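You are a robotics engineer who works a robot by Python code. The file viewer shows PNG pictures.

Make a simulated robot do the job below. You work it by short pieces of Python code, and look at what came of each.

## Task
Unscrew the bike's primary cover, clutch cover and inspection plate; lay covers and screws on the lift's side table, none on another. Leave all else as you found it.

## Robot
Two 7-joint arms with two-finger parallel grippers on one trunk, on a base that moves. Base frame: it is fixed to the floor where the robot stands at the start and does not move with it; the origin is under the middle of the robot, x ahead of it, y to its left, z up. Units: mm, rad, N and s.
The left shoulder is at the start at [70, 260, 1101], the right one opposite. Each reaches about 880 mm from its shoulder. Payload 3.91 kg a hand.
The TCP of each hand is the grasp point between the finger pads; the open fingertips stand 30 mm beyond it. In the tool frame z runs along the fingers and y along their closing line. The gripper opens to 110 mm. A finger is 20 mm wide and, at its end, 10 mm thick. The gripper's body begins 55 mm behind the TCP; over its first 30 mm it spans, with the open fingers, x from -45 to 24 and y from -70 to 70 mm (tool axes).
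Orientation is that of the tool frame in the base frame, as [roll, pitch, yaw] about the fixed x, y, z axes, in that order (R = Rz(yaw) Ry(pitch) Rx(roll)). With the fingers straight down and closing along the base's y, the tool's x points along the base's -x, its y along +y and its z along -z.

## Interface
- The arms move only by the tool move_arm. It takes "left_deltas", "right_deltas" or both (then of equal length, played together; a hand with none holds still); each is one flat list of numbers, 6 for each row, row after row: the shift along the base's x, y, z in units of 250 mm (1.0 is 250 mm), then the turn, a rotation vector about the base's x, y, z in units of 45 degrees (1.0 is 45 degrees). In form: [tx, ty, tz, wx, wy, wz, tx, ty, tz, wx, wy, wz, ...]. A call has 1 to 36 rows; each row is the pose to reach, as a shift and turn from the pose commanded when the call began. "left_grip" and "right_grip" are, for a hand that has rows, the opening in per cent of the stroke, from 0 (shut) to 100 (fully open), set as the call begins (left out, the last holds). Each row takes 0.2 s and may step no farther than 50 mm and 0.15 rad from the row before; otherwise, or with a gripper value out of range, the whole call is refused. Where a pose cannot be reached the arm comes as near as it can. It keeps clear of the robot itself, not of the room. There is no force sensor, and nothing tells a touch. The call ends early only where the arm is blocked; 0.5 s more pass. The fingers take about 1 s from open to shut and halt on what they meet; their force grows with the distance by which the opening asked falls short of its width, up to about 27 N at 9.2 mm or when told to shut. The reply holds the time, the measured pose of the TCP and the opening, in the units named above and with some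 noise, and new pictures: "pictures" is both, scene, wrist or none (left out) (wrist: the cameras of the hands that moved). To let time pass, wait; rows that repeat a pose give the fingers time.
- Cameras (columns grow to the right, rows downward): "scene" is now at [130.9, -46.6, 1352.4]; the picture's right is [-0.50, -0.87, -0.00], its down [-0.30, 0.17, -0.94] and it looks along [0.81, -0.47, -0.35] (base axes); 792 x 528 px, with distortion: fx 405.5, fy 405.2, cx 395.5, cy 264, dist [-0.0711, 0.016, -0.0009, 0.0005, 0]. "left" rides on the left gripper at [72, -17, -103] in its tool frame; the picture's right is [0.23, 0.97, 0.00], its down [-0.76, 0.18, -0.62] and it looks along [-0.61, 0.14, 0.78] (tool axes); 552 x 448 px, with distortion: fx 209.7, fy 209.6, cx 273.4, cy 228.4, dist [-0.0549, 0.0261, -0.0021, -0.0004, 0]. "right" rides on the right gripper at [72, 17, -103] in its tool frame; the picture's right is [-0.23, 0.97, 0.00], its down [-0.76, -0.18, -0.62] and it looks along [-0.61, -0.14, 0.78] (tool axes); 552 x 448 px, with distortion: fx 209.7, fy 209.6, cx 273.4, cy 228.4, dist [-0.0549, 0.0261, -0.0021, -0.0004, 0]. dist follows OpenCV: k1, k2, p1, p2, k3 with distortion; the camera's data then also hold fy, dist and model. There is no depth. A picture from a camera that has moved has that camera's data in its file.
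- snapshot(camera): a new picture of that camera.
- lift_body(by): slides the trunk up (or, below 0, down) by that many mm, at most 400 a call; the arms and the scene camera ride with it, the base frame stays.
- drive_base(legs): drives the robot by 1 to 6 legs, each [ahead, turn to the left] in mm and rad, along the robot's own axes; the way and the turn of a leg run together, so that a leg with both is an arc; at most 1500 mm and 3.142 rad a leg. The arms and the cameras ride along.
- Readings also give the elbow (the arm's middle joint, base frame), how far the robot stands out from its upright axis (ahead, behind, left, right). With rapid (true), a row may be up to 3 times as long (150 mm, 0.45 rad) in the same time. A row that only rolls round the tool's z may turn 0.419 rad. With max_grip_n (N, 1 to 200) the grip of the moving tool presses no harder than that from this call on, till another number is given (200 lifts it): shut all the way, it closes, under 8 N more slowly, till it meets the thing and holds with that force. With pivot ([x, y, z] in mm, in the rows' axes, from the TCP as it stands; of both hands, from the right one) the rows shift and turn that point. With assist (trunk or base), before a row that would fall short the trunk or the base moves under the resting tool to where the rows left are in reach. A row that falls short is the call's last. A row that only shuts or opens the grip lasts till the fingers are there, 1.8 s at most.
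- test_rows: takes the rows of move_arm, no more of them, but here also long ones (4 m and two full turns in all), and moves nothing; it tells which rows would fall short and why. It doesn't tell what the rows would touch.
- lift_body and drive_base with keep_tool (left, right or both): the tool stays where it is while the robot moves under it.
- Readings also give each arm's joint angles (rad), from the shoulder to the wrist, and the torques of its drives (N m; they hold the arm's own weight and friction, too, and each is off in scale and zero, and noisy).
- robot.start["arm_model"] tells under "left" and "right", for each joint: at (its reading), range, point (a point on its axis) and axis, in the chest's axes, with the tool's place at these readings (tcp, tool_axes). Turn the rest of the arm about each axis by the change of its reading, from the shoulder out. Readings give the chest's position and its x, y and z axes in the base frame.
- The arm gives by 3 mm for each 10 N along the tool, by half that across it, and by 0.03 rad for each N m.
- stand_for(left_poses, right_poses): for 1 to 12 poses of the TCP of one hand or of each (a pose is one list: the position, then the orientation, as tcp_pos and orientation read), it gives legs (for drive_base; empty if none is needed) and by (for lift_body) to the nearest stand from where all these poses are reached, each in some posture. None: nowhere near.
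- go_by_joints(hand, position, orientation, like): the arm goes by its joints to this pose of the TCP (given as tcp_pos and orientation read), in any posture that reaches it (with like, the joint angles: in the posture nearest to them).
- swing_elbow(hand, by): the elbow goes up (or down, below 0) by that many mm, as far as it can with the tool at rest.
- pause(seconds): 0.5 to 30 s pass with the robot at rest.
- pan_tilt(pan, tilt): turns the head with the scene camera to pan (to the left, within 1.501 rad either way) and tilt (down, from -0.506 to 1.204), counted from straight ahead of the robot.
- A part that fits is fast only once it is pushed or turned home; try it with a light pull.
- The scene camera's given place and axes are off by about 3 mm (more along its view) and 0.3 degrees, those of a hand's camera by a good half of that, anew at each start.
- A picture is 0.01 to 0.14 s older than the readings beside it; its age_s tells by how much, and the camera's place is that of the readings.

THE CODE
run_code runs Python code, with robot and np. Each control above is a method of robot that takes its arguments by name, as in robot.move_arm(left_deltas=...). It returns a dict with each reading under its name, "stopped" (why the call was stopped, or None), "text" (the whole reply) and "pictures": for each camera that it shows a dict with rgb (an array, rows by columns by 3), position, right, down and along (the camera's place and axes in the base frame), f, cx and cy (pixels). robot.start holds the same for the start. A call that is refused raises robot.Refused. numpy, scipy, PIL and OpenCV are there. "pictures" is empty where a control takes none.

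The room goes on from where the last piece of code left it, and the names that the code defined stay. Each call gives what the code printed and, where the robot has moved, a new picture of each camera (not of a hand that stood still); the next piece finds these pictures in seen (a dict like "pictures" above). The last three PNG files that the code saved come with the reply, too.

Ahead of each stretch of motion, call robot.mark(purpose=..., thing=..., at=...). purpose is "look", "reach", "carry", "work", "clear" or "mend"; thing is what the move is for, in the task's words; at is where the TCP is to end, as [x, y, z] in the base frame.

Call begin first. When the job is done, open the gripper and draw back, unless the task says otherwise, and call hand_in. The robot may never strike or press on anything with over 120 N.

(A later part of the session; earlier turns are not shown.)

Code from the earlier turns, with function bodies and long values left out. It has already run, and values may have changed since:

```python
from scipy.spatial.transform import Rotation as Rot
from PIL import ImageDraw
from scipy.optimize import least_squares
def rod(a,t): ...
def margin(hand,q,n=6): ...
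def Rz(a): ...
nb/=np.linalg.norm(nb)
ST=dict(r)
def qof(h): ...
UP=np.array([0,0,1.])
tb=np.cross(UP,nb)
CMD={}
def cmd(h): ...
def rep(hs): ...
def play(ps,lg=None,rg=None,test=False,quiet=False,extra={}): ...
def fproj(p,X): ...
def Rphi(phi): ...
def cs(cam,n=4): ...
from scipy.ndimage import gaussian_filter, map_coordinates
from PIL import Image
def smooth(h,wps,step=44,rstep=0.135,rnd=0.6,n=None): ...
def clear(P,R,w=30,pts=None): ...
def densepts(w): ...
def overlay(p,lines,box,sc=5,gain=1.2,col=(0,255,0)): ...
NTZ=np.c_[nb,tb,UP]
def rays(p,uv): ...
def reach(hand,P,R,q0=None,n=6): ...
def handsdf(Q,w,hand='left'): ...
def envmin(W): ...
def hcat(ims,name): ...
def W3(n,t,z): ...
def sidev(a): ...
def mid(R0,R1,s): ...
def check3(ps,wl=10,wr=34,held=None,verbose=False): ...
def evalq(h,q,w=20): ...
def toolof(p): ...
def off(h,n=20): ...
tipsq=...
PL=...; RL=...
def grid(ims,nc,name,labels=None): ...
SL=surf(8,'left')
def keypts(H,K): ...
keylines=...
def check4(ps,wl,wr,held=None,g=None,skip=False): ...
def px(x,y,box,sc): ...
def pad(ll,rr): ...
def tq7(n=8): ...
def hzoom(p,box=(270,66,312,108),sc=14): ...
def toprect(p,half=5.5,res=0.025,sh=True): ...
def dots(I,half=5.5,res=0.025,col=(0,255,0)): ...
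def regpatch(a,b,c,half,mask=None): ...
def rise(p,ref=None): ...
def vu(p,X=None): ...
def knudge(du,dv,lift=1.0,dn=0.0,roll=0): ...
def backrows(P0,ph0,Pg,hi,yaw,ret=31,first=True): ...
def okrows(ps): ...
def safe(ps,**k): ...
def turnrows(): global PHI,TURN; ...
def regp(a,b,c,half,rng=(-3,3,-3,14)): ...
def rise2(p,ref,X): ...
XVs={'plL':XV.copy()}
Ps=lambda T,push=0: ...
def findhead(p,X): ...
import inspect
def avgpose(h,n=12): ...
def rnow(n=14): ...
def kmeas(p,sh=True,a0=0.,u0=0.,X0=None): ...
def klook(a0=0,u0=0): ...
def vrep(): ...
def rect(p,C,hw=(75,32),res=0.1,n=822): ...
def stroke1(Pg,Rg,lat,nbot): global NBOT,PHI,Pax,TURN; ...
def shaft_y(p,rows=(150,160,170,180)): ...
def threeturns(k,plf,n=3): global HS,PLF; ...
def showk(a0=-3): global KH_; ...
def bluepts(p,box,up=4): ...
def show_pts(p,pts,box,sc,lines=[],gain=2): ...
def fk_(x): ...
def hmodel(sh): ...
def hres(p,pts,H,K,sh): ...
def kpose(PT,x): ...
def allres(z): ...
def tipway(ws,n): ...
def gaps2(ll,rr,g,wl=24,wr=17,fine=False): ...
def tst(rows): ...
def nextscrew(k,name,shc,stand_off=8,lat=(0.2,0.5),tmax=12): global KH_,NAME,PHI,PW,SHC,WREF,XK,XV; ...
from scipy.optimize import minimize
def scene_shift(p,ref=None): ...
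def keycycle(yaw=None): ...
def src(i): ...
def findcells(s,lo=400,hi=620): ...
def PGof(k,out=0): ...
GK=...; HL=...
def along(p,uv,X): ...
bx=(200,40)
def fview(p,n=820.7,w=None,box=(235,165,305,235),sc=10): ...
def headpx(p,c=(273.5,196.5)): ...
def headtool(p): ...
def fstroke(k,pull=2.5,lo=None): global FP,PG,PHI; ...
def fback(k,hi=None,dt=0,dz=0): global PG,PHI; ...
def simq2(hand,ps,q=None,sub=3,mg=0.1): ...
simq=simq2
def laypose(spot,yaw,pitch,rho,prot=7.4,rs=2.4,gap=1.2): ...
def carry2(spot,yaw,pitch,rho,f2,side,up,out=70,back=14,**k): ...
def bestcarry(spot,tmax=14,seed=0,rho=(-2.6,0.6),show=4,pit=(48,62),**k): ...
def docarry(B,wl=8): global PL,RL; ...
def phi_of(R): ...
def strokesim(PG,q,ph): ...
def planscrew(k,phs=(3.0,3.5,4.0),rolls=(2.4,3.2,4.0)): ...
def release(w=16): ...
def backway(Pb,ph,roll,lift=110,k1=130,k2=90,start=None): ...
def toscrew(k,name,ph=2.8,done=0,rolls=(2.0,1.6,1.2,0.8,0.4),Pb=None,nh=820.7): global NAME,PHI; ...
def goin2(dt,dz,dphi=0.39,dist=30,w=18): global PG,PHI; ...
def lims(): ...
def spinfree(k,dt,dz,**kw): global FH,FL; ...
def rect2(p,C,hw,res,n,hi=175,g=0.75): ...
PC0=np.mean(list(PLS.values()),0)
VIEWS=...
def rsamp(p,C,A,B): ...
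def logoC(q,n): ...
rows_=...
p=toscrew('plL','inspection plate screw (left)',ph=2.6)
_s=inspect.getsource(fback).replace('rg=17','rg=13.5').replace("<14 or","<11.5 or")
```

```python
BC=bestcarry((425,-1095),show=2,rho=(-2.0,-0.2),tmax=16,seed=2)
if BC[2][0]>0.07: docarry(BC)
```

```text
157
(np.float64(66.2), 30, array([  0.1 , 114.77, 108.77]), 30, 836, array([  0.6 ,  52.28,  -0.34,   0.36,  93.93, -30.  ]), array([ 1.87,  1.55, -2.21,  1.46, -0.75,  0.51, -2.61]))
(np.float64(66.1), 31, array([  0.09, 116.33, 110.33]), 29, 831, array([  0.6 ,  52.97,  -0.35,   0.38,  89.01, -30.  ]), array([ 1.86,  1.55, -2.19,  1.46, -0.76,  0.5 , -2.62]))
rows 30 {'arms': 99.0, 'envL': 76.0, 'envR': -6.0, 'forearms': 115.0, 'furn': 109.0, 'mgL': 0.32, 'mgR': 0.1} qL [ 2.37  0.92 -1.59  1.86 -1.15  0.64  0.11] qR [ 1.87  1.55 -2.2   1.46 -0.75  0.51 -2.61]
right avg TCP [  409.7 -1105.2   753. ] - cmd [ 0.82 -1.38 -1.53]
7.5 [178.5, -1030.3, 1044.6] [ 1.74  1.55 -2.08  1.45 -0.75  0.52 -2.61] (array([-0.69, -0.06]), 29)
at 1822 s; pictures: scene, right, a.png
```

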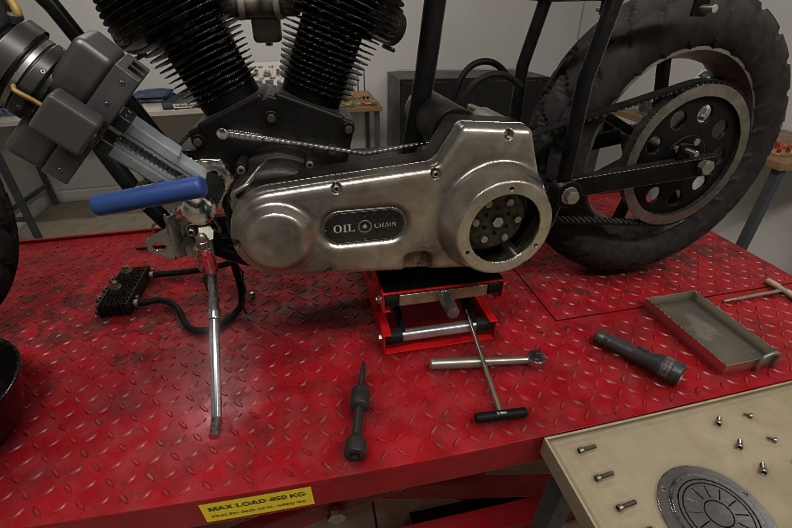

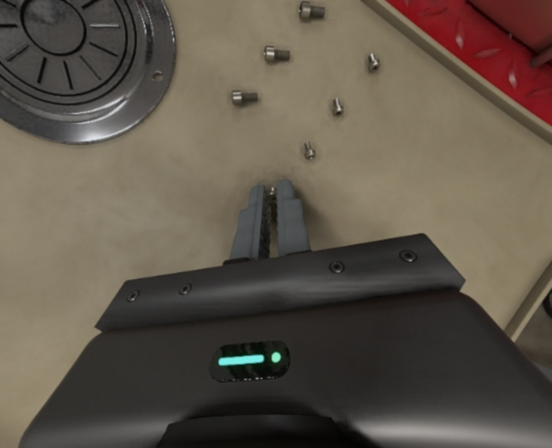

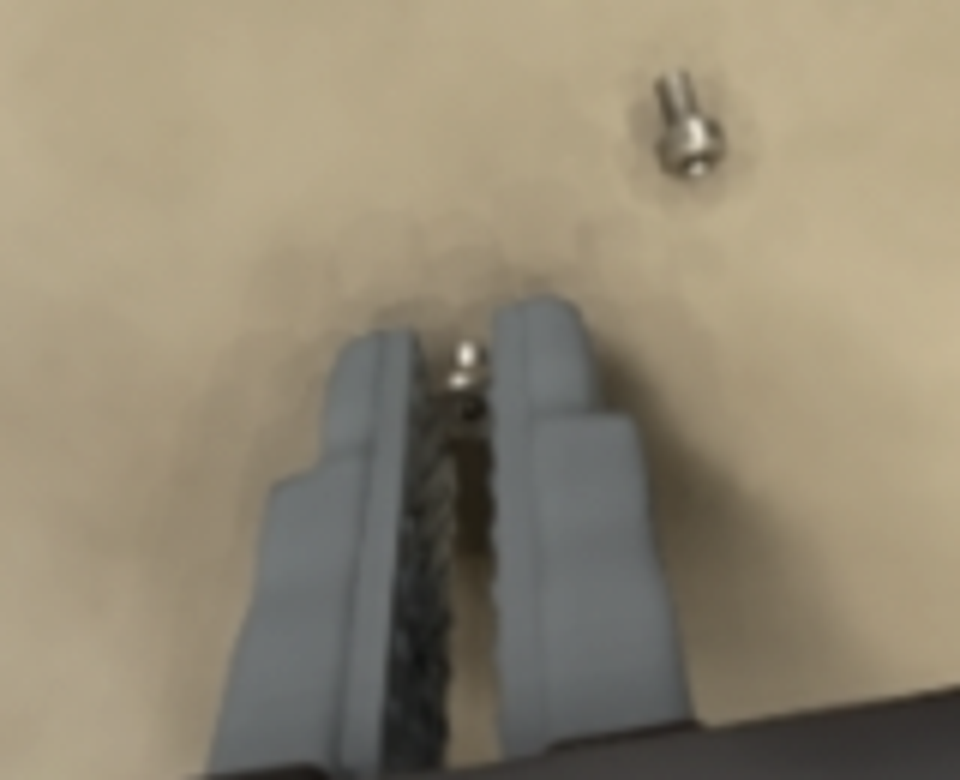

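```python
PCp=PC0+NTZ@np.array([0,2.2,-0.3]); PCp=PCp+nb*(828-PCp@nb); Pb=PCp-nb*(30+22); c=[]
for roll in(0,0.4,0.8):
    for k2 in(90,40):
        rows=backway(Pb,np.pi/2,roll,k2=k2,start=(PL,RL)); Q=simq('right',rows,sub=2); m=min(margin('right',q,7) for q in Q); c.append((min(m,0.1)*100-len(rows)*0.3+k2*0.005,round(m,2),len(rows),roll,k2,rows))
c.sort(key=lambda x:-x[0]); print([x[1:5] for x in c[:3]]); rows=c[0][5]; c_=check3({'right':rows},wl=8,wr=61)
if c_[0]>30 and c_[3]>15 and c_[4]>40 and c_[6]>0.03 and okrows({'right':rows}):
    p0=release(); safe({'right':rows[:2]}); NAME='inspection plate'; robot.mark(purpose='reach',thing=NAME,at=[float(v) for v in PCp-nb*28])
    if safe({'right':rows[2:]},rg=61.5):
        PHI=np.pi/2; p,d=off('right',20); Pt,Rt=toolof(p); C=logoC(p,828.1); print('logo from hand axis',((C-Pt)@NTZ).round(2),ST['right_gripper_width'],qof('right').round(2)); PP0=p
        hcat([overlay(p0,[],(225,150,325,240),4,gain=1.3),overlay(p,tipsq(Pt,Rt,61.5),(195,90,355,260),5,gain=1.7)],'a.png')
```

```text
[(np.float64(0.11), 25, 0, 40), (np.float64(0.11), 26, 0.4, 40), (np.float64(0.11), 27, 0.8, 40)]
rows 25 {'arms': 149.0, 'envL': 77.0, 'envR': -1.0, 'forearms': 125.0, 'furn': 119.0, 'mgL': 0.32, 'mgR': 0.11} qL [ 2.37  0.92 -1.59  1.86 -1.15  0.64  0.11] qR [ 1.9  -0.03 -1.93  1.73 -0.88 -1.29  1.31]
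right avg TCP [ 774.5 -492.5 1011.6] - cmd [-1.48 -1.09 -0.34]
logo from hand axis [53.58  0.68  0.64] 60.7 [ 1.9  -0.02 -1.94  1.73 -0.88 -1.3   1.31]
at 1829 s; pictures: scene, right, a.png
```

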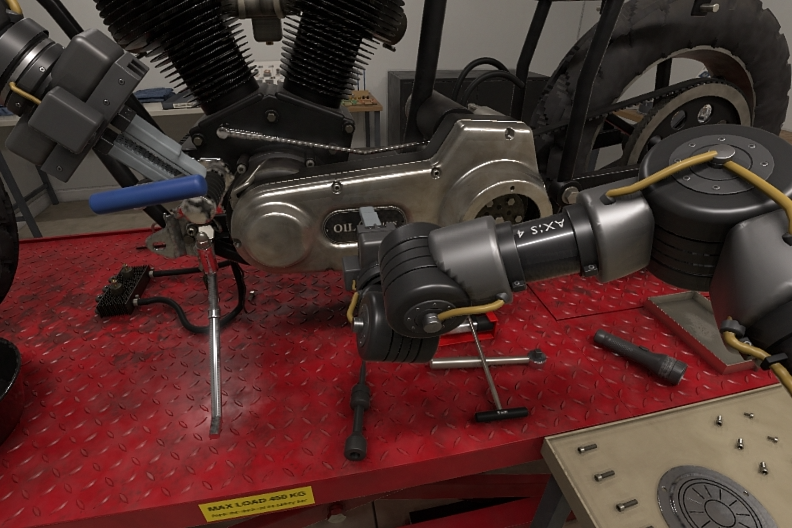

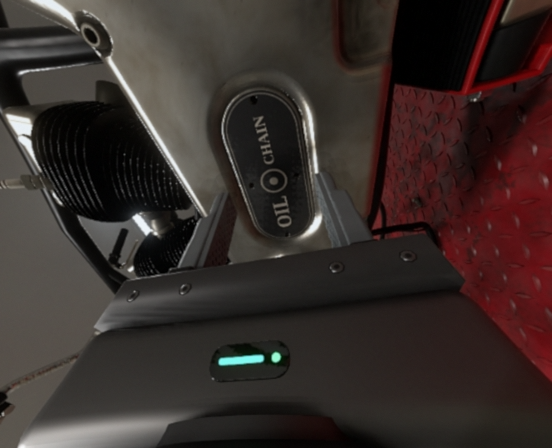

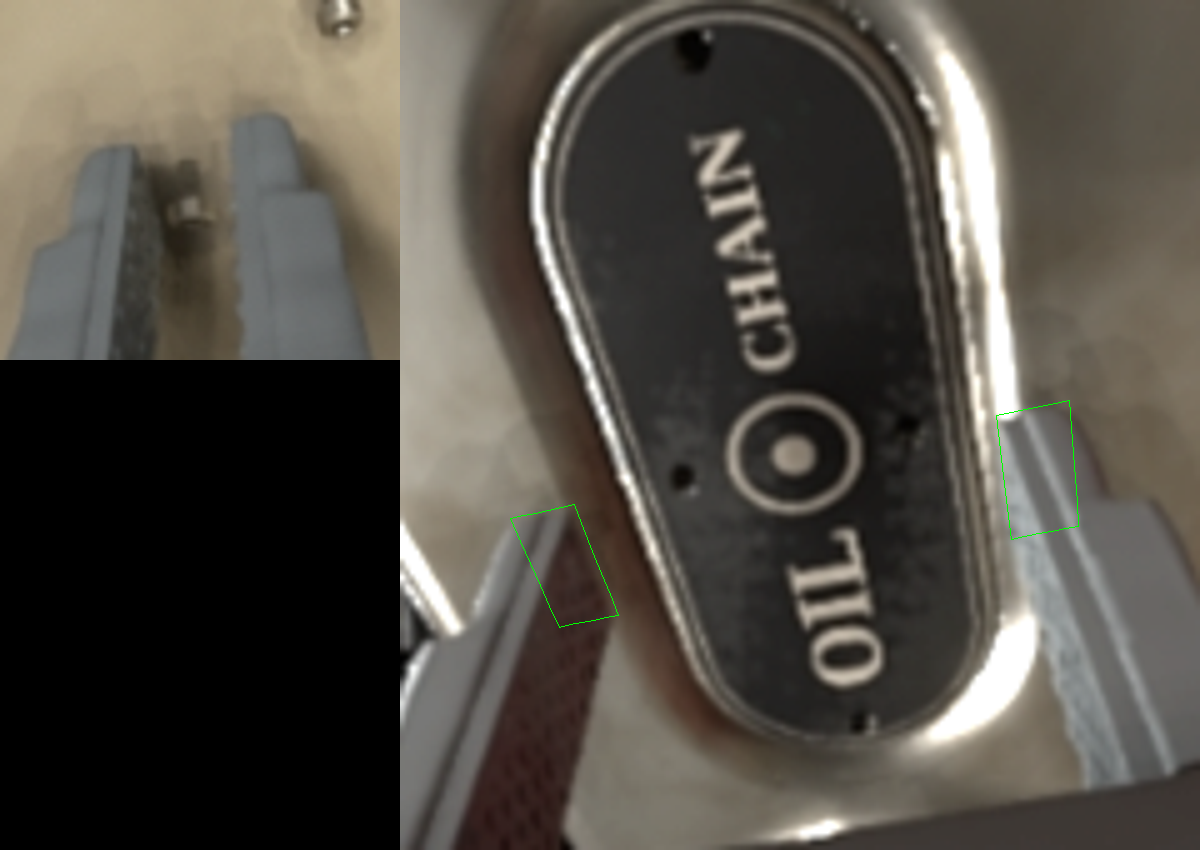

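```python
P0,R0=cmd('right'); Pz=P0+tb*0.5
def tipsat(n): return Pz+nb*(n-30-Pz@nb)
def depth(p):
    """the plate's face in tool z, from the sizes and places of its marks"""
    Pt,Rt=toolof(p); C0=logoC(PP0,828.1); A,B=np.meshgrid(np.arange(-60,50,0.6),np.arange(-22,22,0.6)); T=rsamp(PP0,C0,A,B).mean(-1); T=gaussian_filter(T,1)-gaussian_filter(T,6)
    def f(d): S=rsamp(p,C0+NTZ@d,A,B).mean(-1); S=gaussian_filter(S,1)-gaussian_filter(S,6); return -float((S*T).sum()/np.sqrt((S*S).sum()*(T*T).sum()))
    r=min((minimize(f,[a,0,0],method='Nelder-Mead',options=dict(xatol=0.01,initial_simplex=np.array([a,0,0])+np.array([[0,0,0],[1,0,0],[0,.7,0],[0,0,.7]]))) for a in(-2,2)),key=lambda r:r.fun)
    return ((C0+NTZ@r.x-Pt)@Rt).round(2),round(-r.fun,2)
safe({'right':[(tipsat(816),R0),(tipsat(822),R0),(tipsat(823.5),R0)]}); pa,da=off('right',16); print(depth(pa),ST['right_joint torques'])
safe({'right':[(tipsat(826),R0),(tipsat(828.5),R0),(tipsat(830.5),R0)]}); pb,db=off('right',16); print(depth(pb),ST['right_joint torques'],ST['right_gripper_width'])
hcat([overlay(q,[],(205,130,345,250),6,gain=1.7) for q in(pa,pb)],'a.png')
```

```text
right avg TCP [ 792.2 -493.3 1012.2] - cmd [-1.25 -2.35  0.27]
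(array([-1.14,  0.16, 36.44]), np.float64(0.98)) [23.91, 4.51, 6.7, -3.7, 0.6, -1.12, -0.04]
right avg TCP [ 794.7 -492.8 1011.9] - cmd [-5.8  -1.81 -0.12]
(array([-0.98,  0.4 , 35.03]), np.float64(0.98)) [25.22, 7.5, 6.99, -8.37, 0.81, -1.72, 0.0] 60.7
at 1830 s; pictures: scene, right, a.png
```

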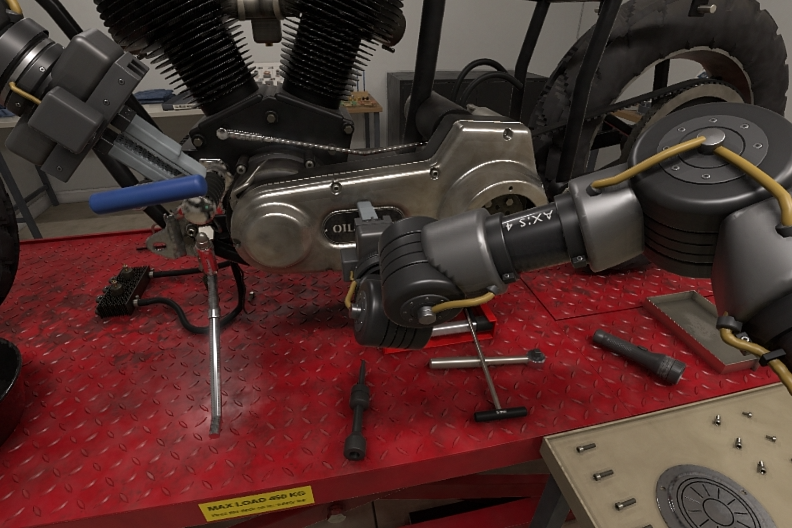

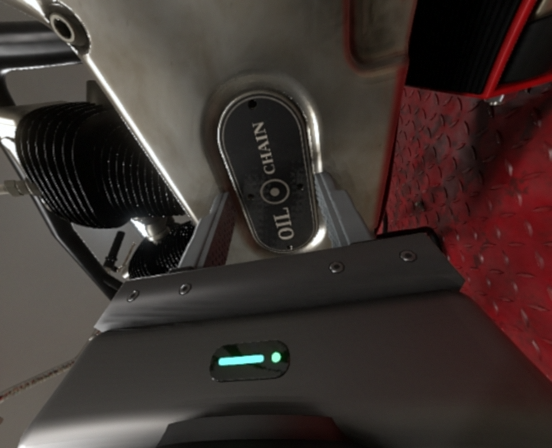

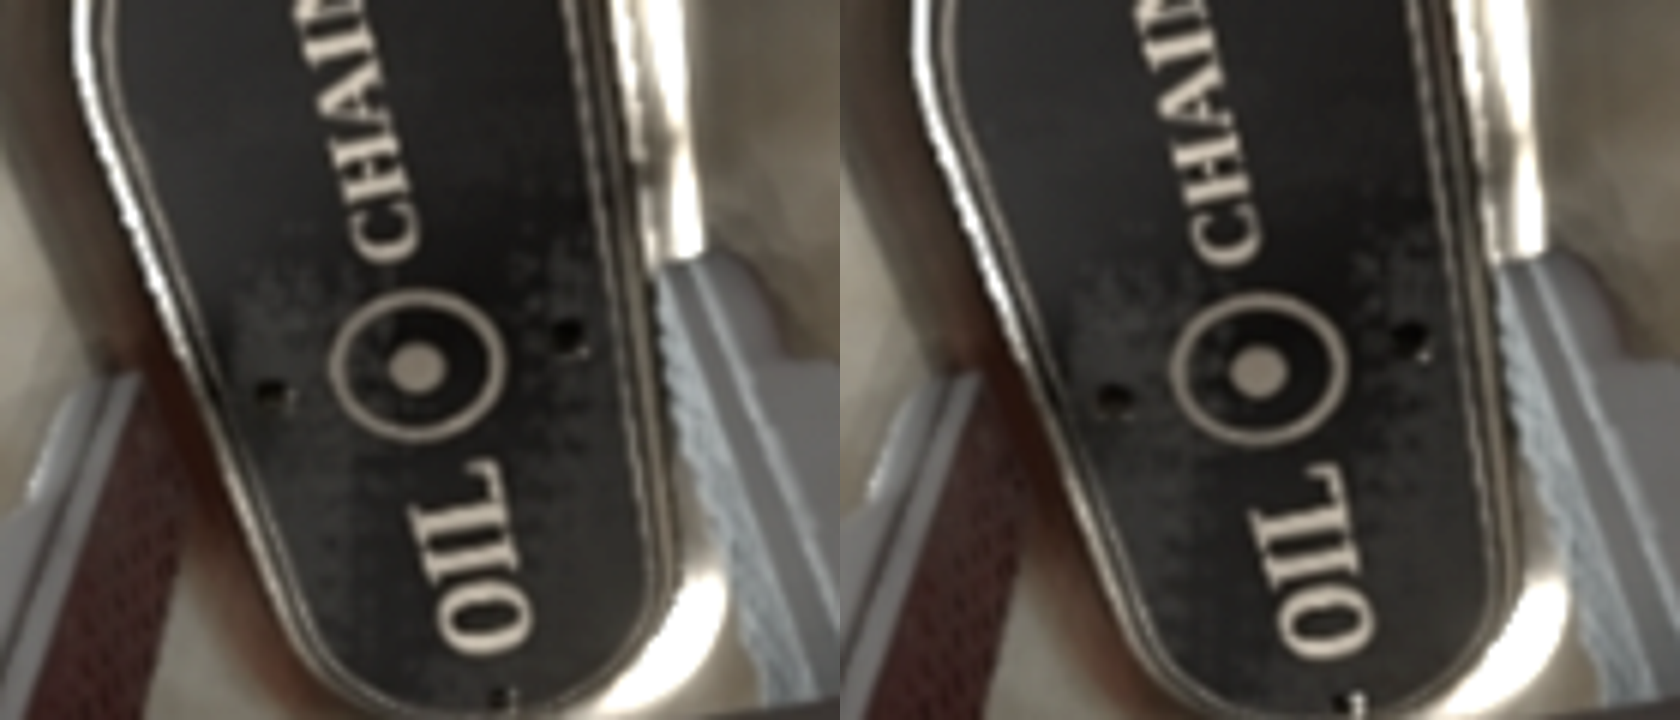

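```python
robot.mark(purpose='work',thing='pinch the inspection plate',at=[float(v) for v in cmd('right')[0]])
play({'right':[cmd('right')]},rg=48,extra={'max_grip_n':200},quiet=True); pc,dc=off('right',16); print(depth(pc),ST['right_joint torques'],ST['right_gripper_width'])
hcat([overlay(q,[],(205,130,345,250),6,gain=1.7) for q in(pb,pc)],'a.png')
```

```text
right avg TCP [ 793.6 -493.2 1012.5] - cmd [-6.87 -2.23  0.53]
(array([-0.81,  1.2 , 34.9 ]), np.float64(0.97)) [24.26, 6.16, 6.44, -8.08, 0.93, -0.95, -0.03] 49.0
at 1831 s; pictures: scene, right, a.png
```

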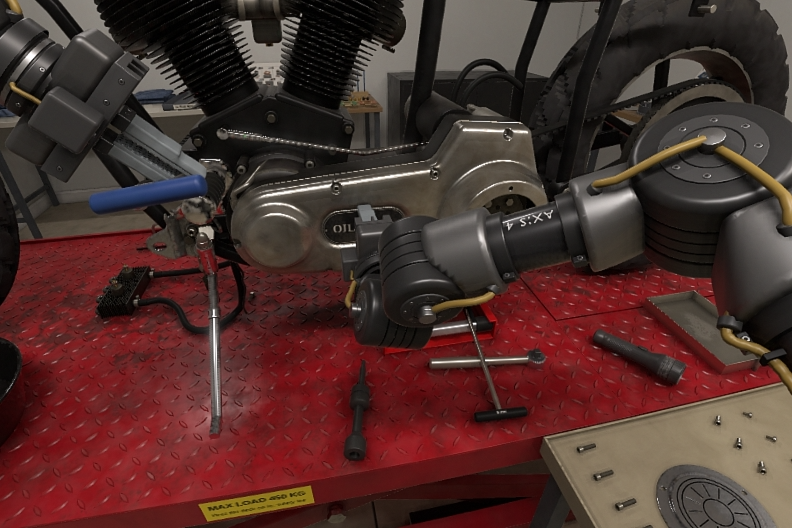

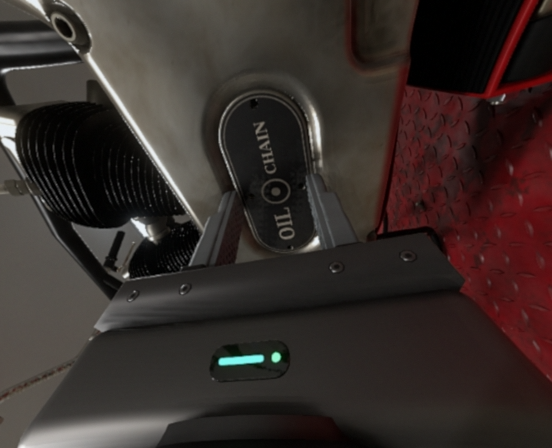

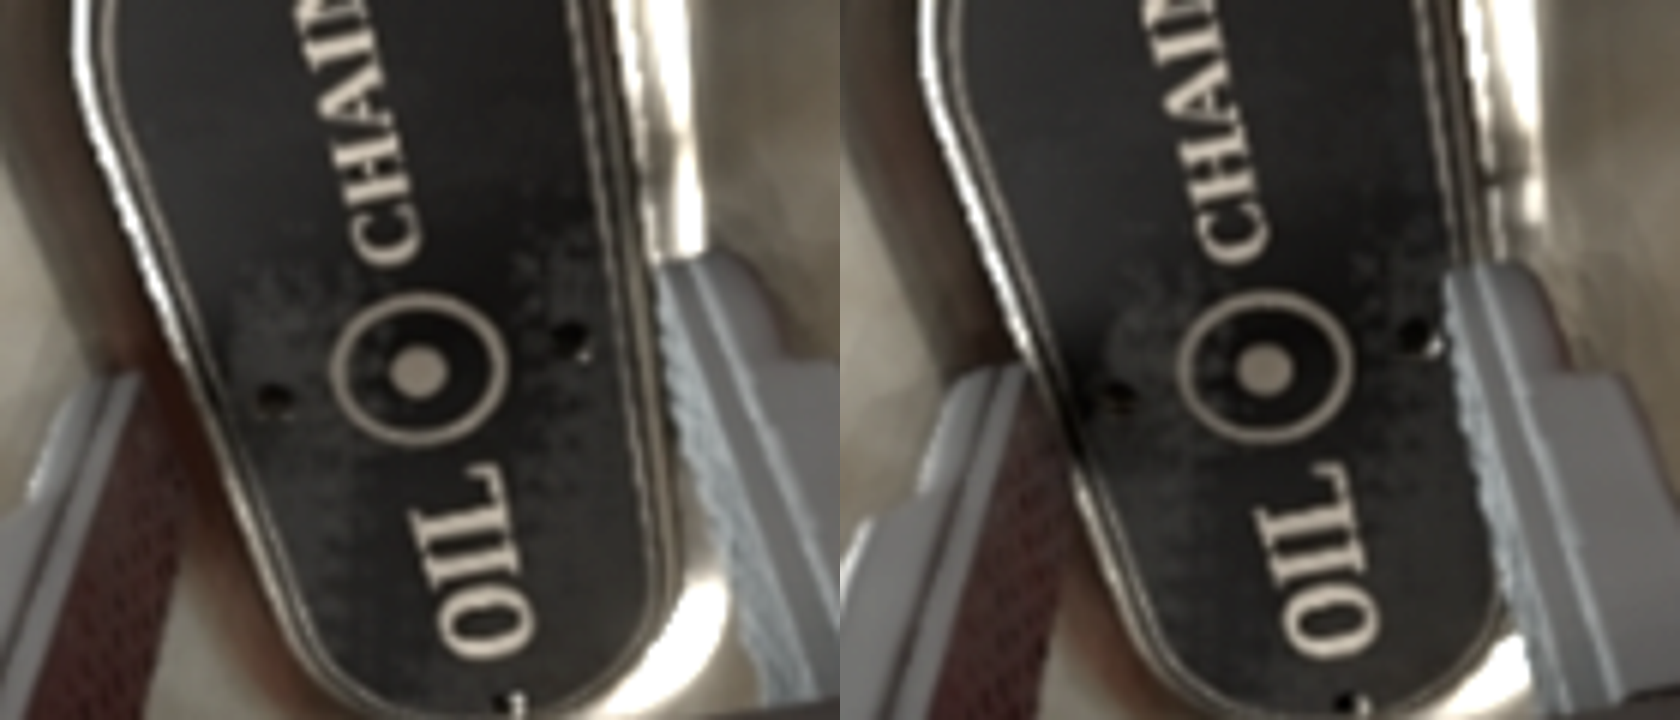

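```python
PR=[pb,pc]
for w in(42,35):
    play({'right':[cmd('right')]},rg=w,quiet=True); q,dq=off('right',16); print(w,depth(q),ST['right_joint torques'],ST['right_gripper_width']); PR.append(q)
    if depth(q)[0][2]<33.5: break
hcat([overlay(q,[],(205,130,345,250),6,gain=1.7) for q in PR[-2:]],'a.png')
A,B=np.meshgrid(-np.arange(-68,68,0.08),-np.arange(-32,32,0.08)); C0=logoC(PP0,828.1); Image.fromarray((np.clip(rsamp(PP0,C0,A,B)/150,0,1)**0.6*255).astype(np.uint8)).save('b.png')
```

```text
right avg TCP [ 793.6 -493.2 1012.4] - cmd [-6.88 -2.22  0.43]
42 (array([-0.91,  1.04, 35.07]), np.float64(0.93)) [24.14, 6.82, 6.37, -7.82, 0.86, -0.92, -0.01] 44.5
right avg TCP [ 794.9 -492.9 1015.1] - cmd [-5.63 -1.97  3.17]
35 (array([-0.7 ,  3.13, 34.46]), np.float64(0.9)) [22.17, 5.58, 5.08, -7.03, 0.61, 0.29, 0.06] 36.1
at 1832 s; pictures: scene, right, a.png, b.png
```

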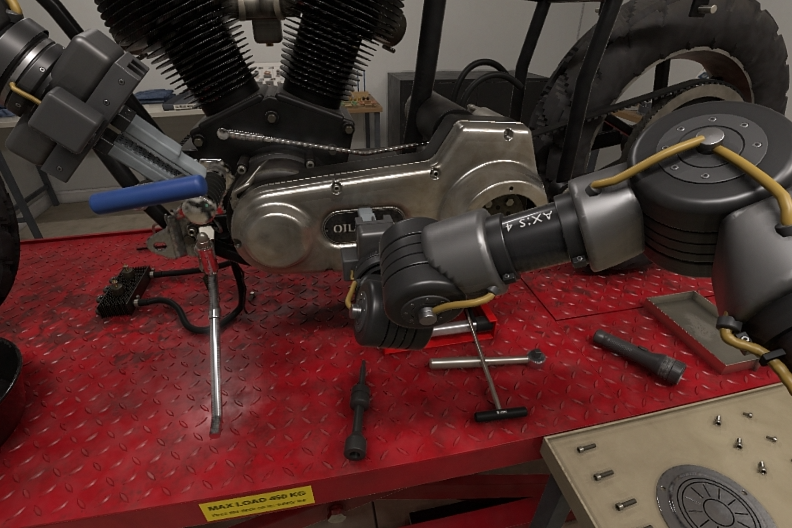

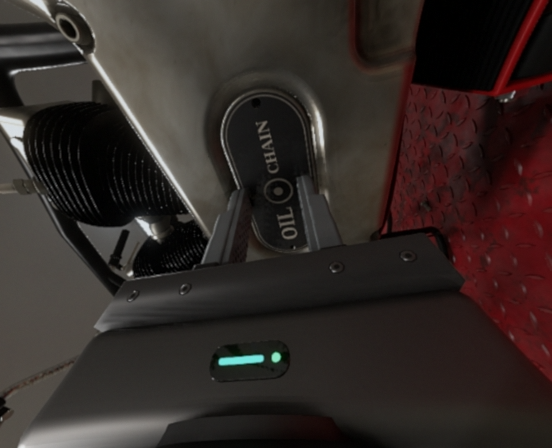

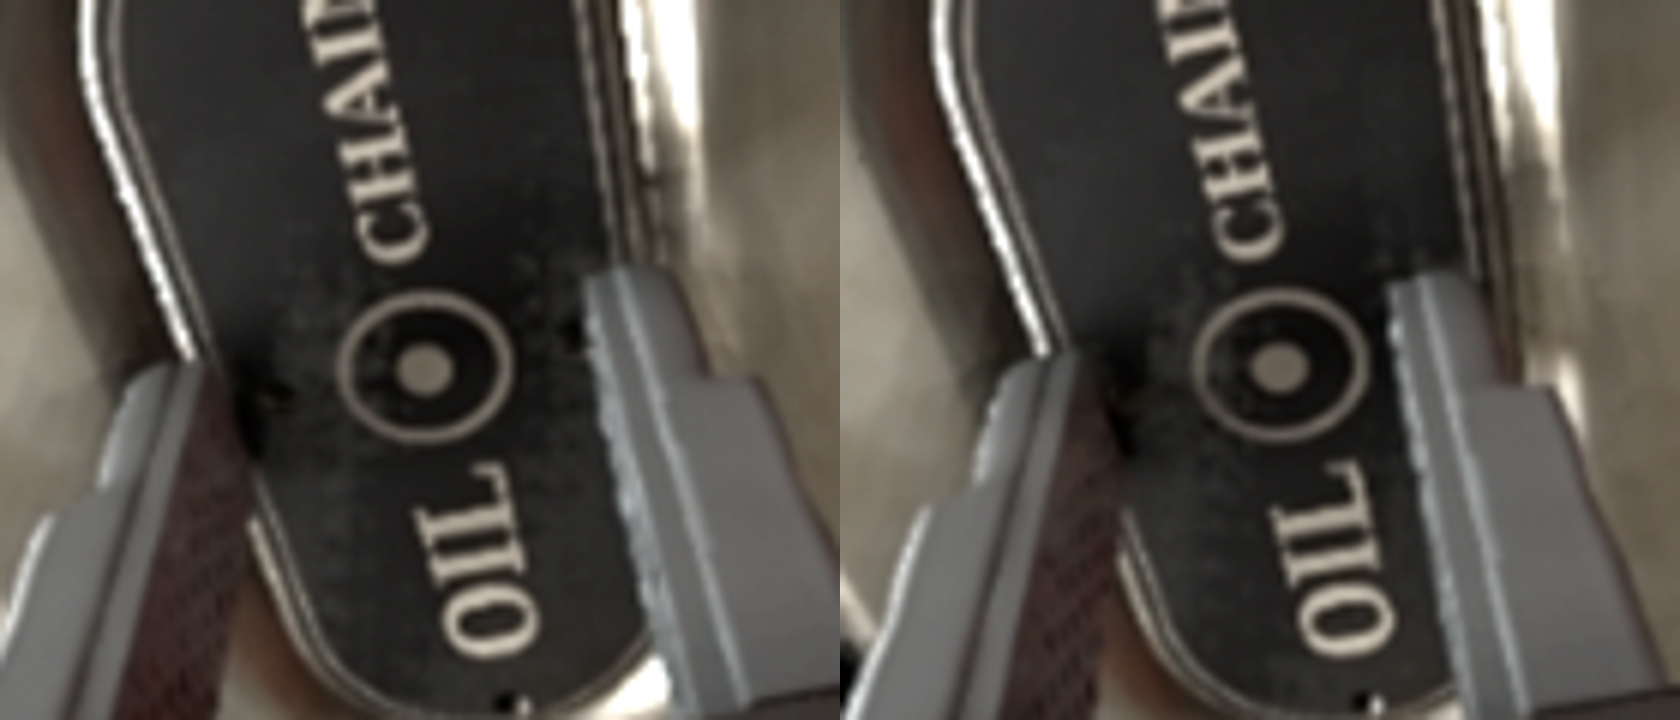

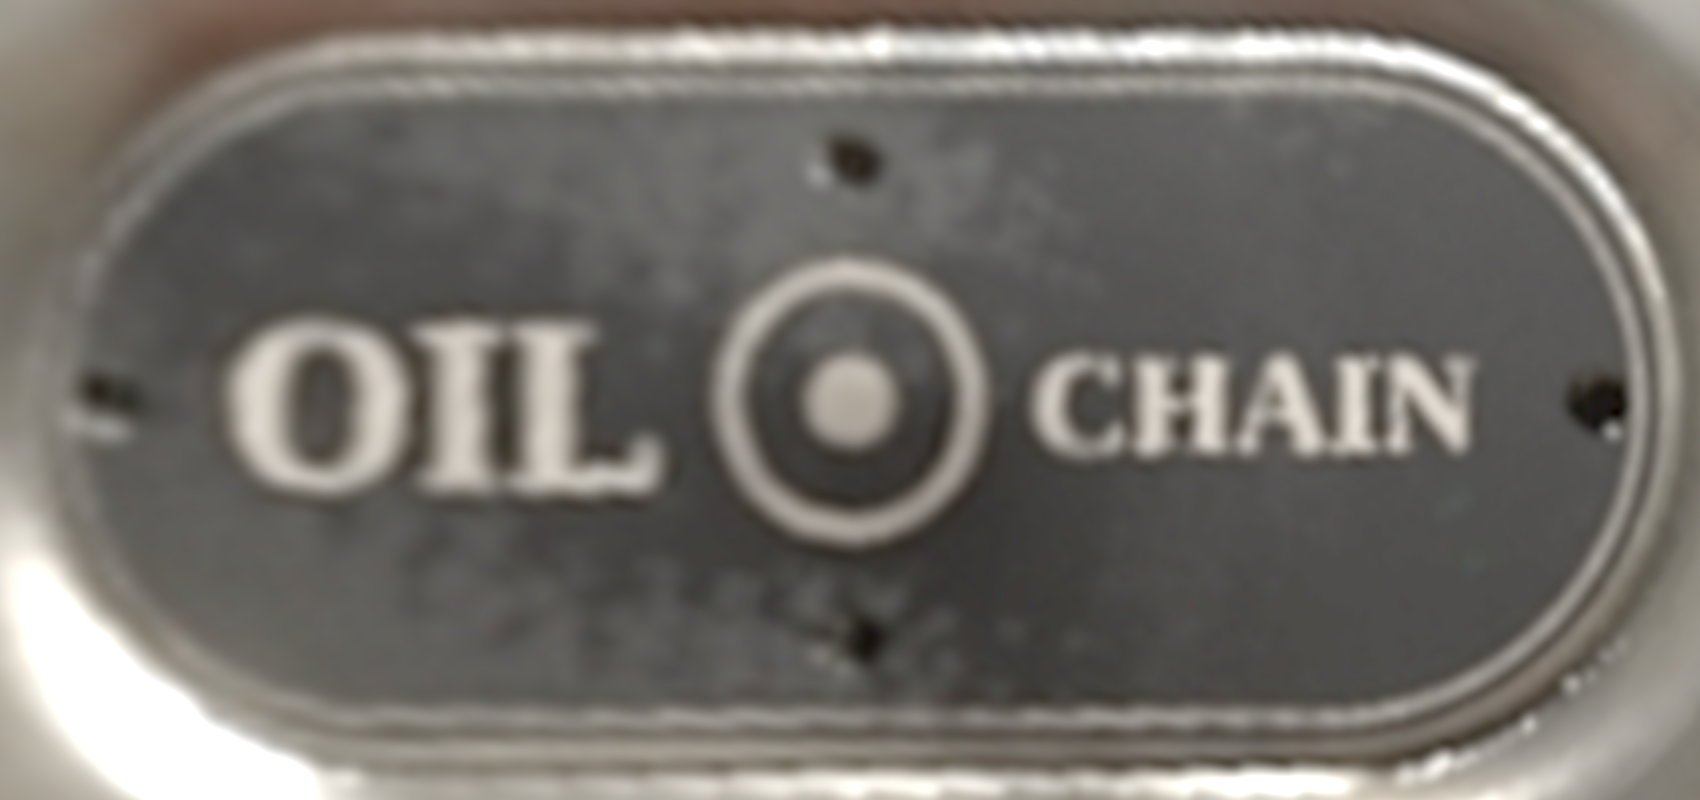

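```python
pk=cs('left',16); Pm_,Rm_=toolof(pk)
# key in the left tool
Kt=GK[1].T; Ht=-Kt@GK[0]; TIPL=Ht+Kt[:,2]*118.8; print('tip in left tool',TIPL.round(1),'axis',Kt[:,2].round(3))
HOLE=XVs['plT']+nb*3.4
def hookpose(tip,th,az,yaw=0):
    a=rod(UP,yaw)@(nb*np.cos(th)+UP*np.sin(th)); s=sidev(az); s=s-a*(s@a); s/=np.linalg.norm(s)
    at=Kt[:,2]; st=-np.array([0,0,1.]); st=st-at*(st@at); st/=np.linalg.norm(st)
    R=np.c_[a,s,np.cross(a,s)]@np.c_[at,st,np.cross(at,st)].T; return tip-R@TIPL,R
def rwatch(n,t,z,yaw): R=Rz(yaw)@Rphi(np.pi/2); return W3(n,t,z)-R[:,2]*30,R
RWp=rwatch(806,-585,1030,0.25); print('right env',clear(*RWp,pts=densepts(36)*[1,-1,1])[0])
for az in(50,65,80):
    for th in(15,22,35):
        P,R=hookpose(HOLE+nb*6,np.radians(th),az); q=reach('left',P,R,np.array([2.1,0.38,-1.72,1.62,-1.07,0.14,0.14])); W=SL@R.T+P; K=R@Kt; kp,kr=keypts(P+R@Ht,K)
        print(az,th,'env',envmin(W).min().round(),'to right',handsdf((np.r_[W,kp]-RWp[0])@RWp[1],36,'right').min().round(),None if q is None else (q.round(2),np.round(evalq('left',q),2)))
overlay(pk,keylines(Pm_,Rm_,GK),(230,100,330,270),5,gain=1.5).save('a.png')
```

```text
tip in left tool [43.8 -0.3 34.7] axis [0.937 0.001 0.349]
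right env 10.5
50 15 env 4.0 to right 29.0 (array([ 1.99,  0.51, -1.72,  1.79, -0.82, -0.24,  0.03]), array([  0.65,  27.9 , 327.48]))
50 22 env 12.0 to right 30.0 (array([ 1.95,  0.53, -1.74,  1.86, -0.75, -0.39, -0.05]), array([  0.65,  26.42, 305.5 ]))
50 35 env 6.0 to right 34.0 (array([ 1.85,  0.59, -1.77,  1.95, -0.5 , -0.64, -0.34]), array([  0.56,  26.86, 259.21]))
65 15 env 11.0 to right 29.0 (array([ 2.1 ,  0.34, -1.8 ,  1.68, -1.04, -0.14,  0.09]), array([  0.42,  68.7 , 354.86]))
65 22 env 14.0 to right 31.0 (array([ 2.09,  0.35, -1.82,  1.77, -1.01, -0.31,  0.1 ]), array([  0.46,  65.45, 333.06]))
65 35 env 7.0 to right 37.0 (array([ 2.03,  0.38, -1.86,  1.9 , -0.91, -0.64,  0.04]), array([  0.56,  55.61, 286.32]))
80 15 env 16.0 to right 10.0 (array([ 2.18,  0.14, -1.89,  1.51, -1.23, -0.01,  0.07]), array([  0.24,  93.74, 370.47]))
80 22 env 15.0 to right 10.0 (array([ 2.17,  0.14, -1.9 ,  1.61, -1.22, -0.17,  0.14]), array([  0.25, 106.05, 348.95]))
80 35 env 9.0 to right 13.0 (array([ 2.14,  0.13, -1.96,  1.76, -1.22, -0.48,  0.27]), array([  0.24, 101.64, 303.7 ]))
at 1832 s; pictures: a.png
```

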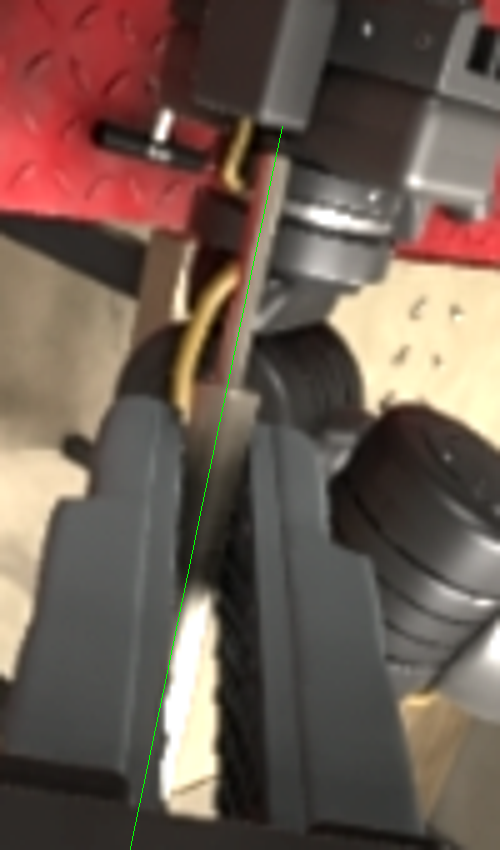

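```python
def keyin(x,K0=Kt,H0=Ht):
    g=np.array([0,0,19.]); Rd=Rot.from_rotvec([0,x[0],x[2]]).as_matrix(); K=Rd@K0; return g+Rd@(H0-g)+K[:,2]*x[1],K
def kres(x,p,tip,cone):
    P,R=toolof(p); H,K=keyin(x); return (fproj(p,P+np.array([H+K[:,2]*120,H+K[:,2]*91.6])@R.T)-np.array([tip,cone])).ravel()
a=least_squares(lambda x:np.r_[kres(x,HL,px(344,352,bx,4),px(298,548,bx,4)),x[0]*10],[0,0,0]); b=least_squares(lambda x:np.r_[kres(x,pk,px(277,157,(230,100),5),px(229,392,(230,100),5)),x[0]*5],[0,0,0]); print(a.x,a.fun.round(1),b.x,b.fun.round(1))
xx=b.x*[1,1,0]; Ht,Kt=keyin(xx); TIPL=Ht+Kt[:,2]*120; GK=(-Kt.T@Ht,Kt.T); print(TIPL,Kt[:,2])
TH=np.radians(18); AZ=66; aH=nb*np.cos(TH)+UP*np.sin(TH); PH_,RH_=hookpose(HOLE-aH*15,TH,AZ); P0,R0=cmd('right')
rr=[(P0-nb*8,R0)]; old=CMD['right']; CMD['right']=rr[-1]; rr+=smooth('right',[(P0-nb*24-tb*25,mid(R0,RWp[1],0.3)),RWp],rnd=0.6,step=30); CMD['right']=old
ll=[cmd('left')]*2+smooth('left',[(PH_-aH*45+UP*25,mid(cmd('left')[1],RH_,0.85)),(PH_-aH*10,RH_)],rnd=0.8,step=38)+[(PH_,RH_)]; l2,r2=pad(ll,rr); ps={'left':l2,'right':r2}; m,g_=check4(ps,8,36,'left',GK); print(check4.o.round().T)
if g_[0]>15 and g_[2]>15 and g_[3]>4 and m[1]>8 and okrows(ps):
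    robot.mark(purpose='reach',thing='inspection plate (top hole) with the key',at=[float(v) for v in PH_+aH*15])
    if safe(ps):
        EL=cs('left',20); ER=cs('right',20); kl=keylines(*toolof(EL),GK); rep(['left','right']); uv=fproj(ER,HOLE[None])[0]; print(uv,fproj(EL,HOLE[None])); u0,v0=uv.astype(int)
        hcat([overlay(EL,kl,(245,70,325,190),7,gain=1.6),overlay(ER,kl,(u0-60,v0-50,u0+60,v0+70),7,gain=1.7)],'a.png')
```

```text
[ 0.072 -1.762 -0.012] [-0.5  0.6  1.1 -0.5  0.7] [ 0.012 -3.05   0.004] [ 0.1  0.1 -0.4 -0.1  0.1]
[42.239 -0.336 33.597] [0.941 0.001 0.338]
rows 11 {'arms': 18.0, 'envL': 32.0, 'envR': -4.0, 'forearms': 79.0, 'furn': 197.0, 'mgL': 0.31, 'mgR': 0.1} qL [ 2.12  0.33 -1.82  1.77 -1.05 -0.21  0.16] qR [ 2.08  0.27 -2.46  1.86  0.43 -0.93  0.49]
   hand-hand, arm-arm, key-hand, key-env [33. 49. 22.  5.] at [10  9 10 10]
[[150. 171. 167. 164. 160. 129.  99.  71.  49.  35.  33.]
 [159. 193. 189. 186. 182. 150. 120.  88.  60.  49.  54.]
 [151. 174. 170. 162. 155. 123.  86.  54.  37.  25.  22.]
 [ 58.  58.  53.  60.  79.  73.  64.  55.  39.  14.   5.]]
left t 1835.5 pos [ 802.9 -411.5 1024.4] err [ 1.6 -0.4 -1. ] rot err [-0.003  0.001  0.002] w 7.3 q [ 2.13  0.33 -1.82  1.78 -1.06 -0.21  0.17]
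right t 1835.5 pos [ 831.5 -515.2 1029.5] err [ 0.8 -1.  -0.5] rot err [ 0.001  0.001 -0.   ] w 35.2 q [ 2.14  0.22 -2.56  1.87  0.47 -0.95  0.56]
[289.985 240.137] [[291.03 104.68]]
at 1836 s; pictures: scene, right, left, a.png
```

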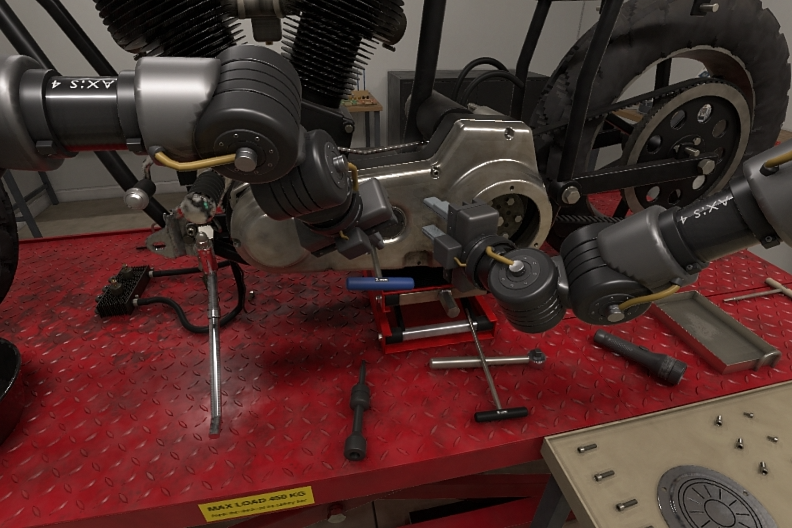

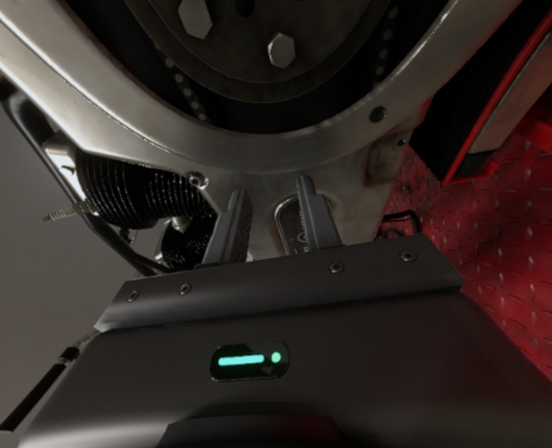

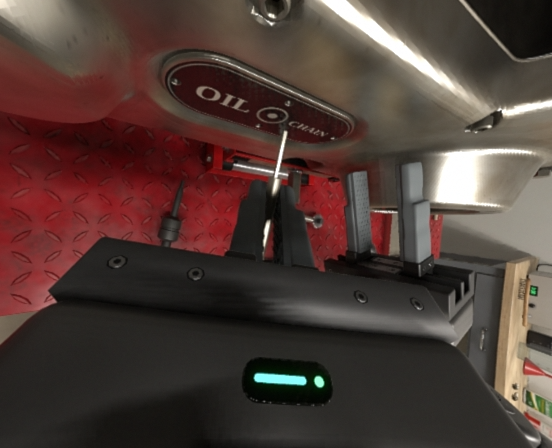

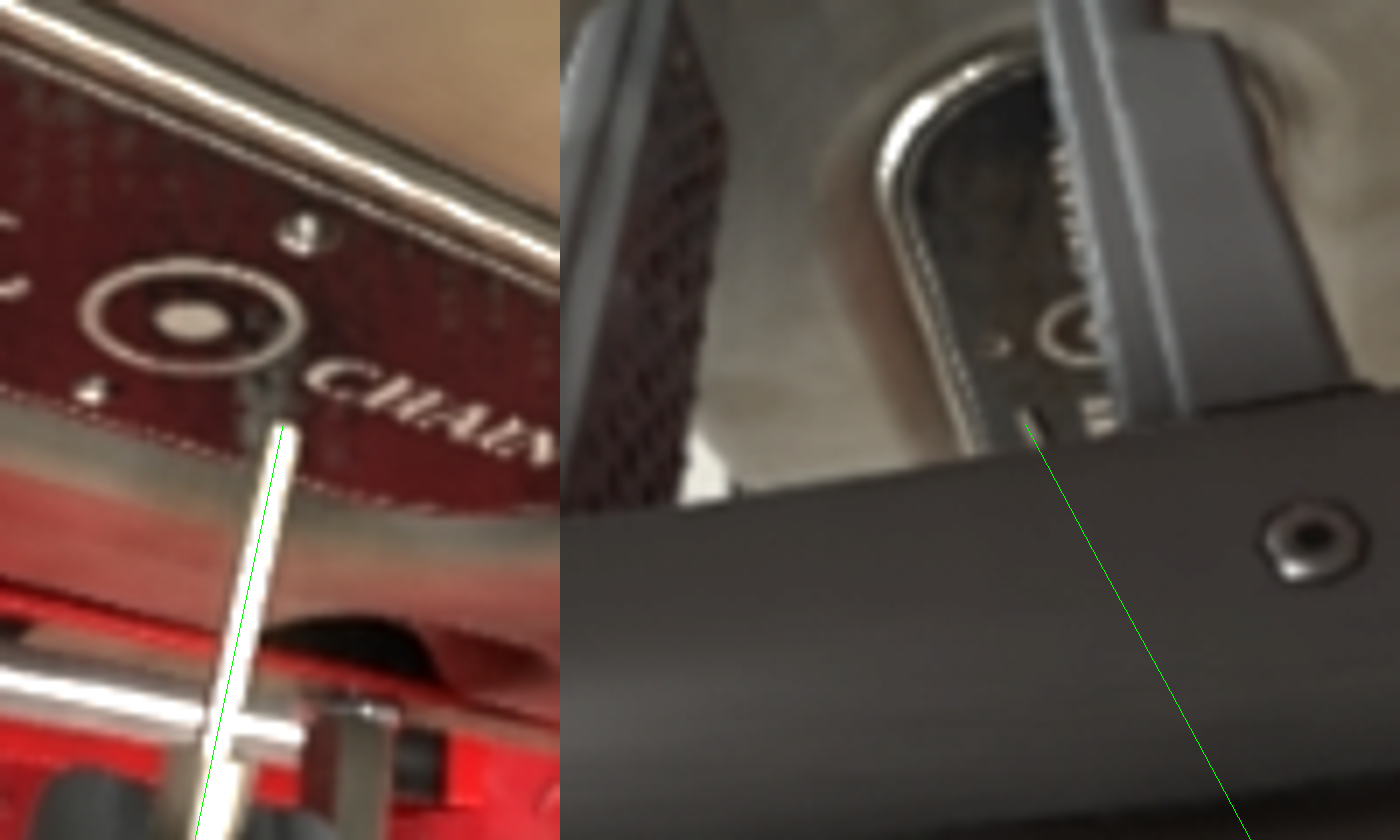

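```python
def tri(obs):
    A=np.zeros((3,3)); b=np.zeros(3)
    for p,uv,w in obs: r_=rays(p,np.array([uv],float))[0]; M=(np.eye(3)-np.outer(r_,r_))*w; A+=M; b+=M@np.array(p['position'])
    return np.linalg.solve(A,b)
bl=(245,70); br=(229,190)
Hh=tri([(EL,px(312,233,bl,7),3),(ER,px(430,341,br,7),1)]); Tt=tri([(EL,px(285,428,bl,7),3),(ER,px(468,412,br,7),1)]); D=Hh-Tt
print('hole',((Hh-HOLE)@NTZ).round(1),'tip->hole',(D@NTZ).round(1),'along',round(D@aH,1),'off axis',((D-aH*(D@aH))@NTZ).round(2))
P,R=cmd('left'); Pn=P+D-aH*3.5
if np.linalg.norm(D-aH*15)<5:
    safe({'left':[(P+(Pn-P)*0.6,R),(Pn,R)]}); EL=cs('left',20); ER=cs('right',20)
    hcat([overlay(EL,[],(265,100,315,150),14,gain=1.6),overlay(ER,[],(272,220,312,260),17,gain=2.2)],'a.png')
```

```text
hole [ 1.8  0.3 -1.1] tip->hole [14.9  1.   4.3] along 15.5 off axis [ 0.17  1.   -0.51]
at 1836 s; pictures: scene, left, a.png
```

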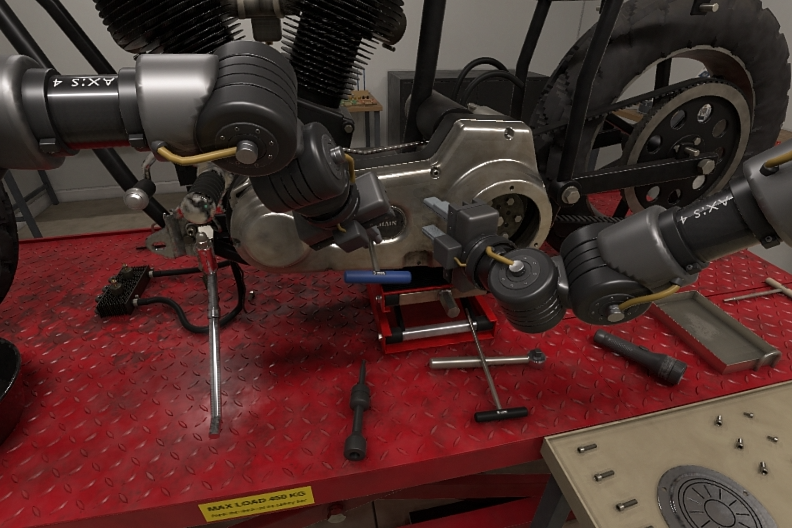

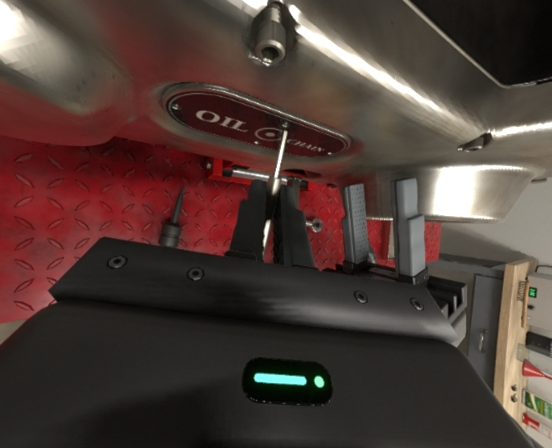

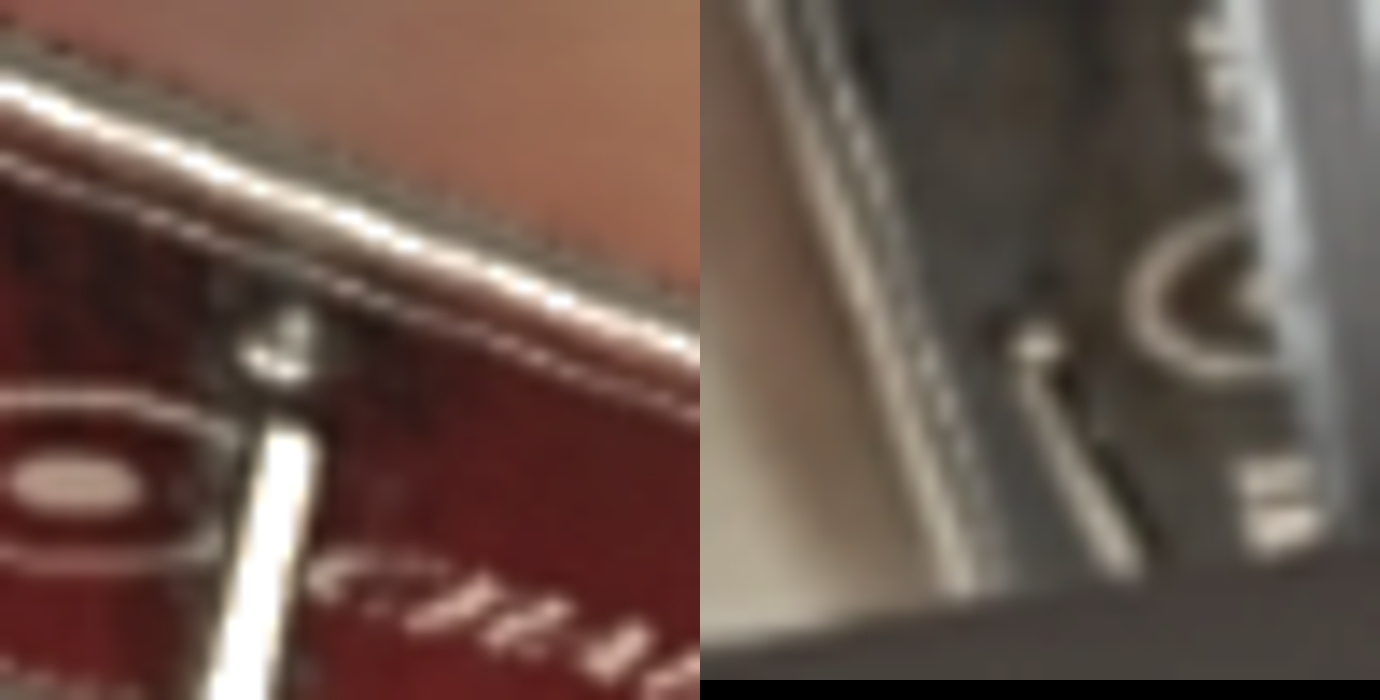

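```python
P,R=cmd('left'); EL0=EL; ER0=ER; pa,da=off('left',10); print(ST['left_joint torques'])
safe({'left':[(P+aH*d-UP*0.4,R) for d in(2,4.5,7,9)]}); EL,db=off('left',20); ER=cs('right',20); print(ST['left_joint torques'],ST['left_gripper_width'])
hcat([overlay(EL,[],(255,110,315,185),9,gain=1.6),overlay(ER,[],(272,220,312,260),17,gain=2.2)],'a.png')
```

```text
left avg TCP [ 769.7 -484.8 1030.6] - cmd [0.5  1.14 1.99]
[21.01, 0.24, 6.19, -3.4, 0.64, -0.65, -0.09]
left avg TCP [ 777.4 -484.5 1031.6] - cmd [-0.29  1.41  0.59]
[20.79, -0.73, 5.86, -3.26, 0.82, -0.75, -0.07] 7.3
at 1838 s; pictures: scene, left, a.png
```

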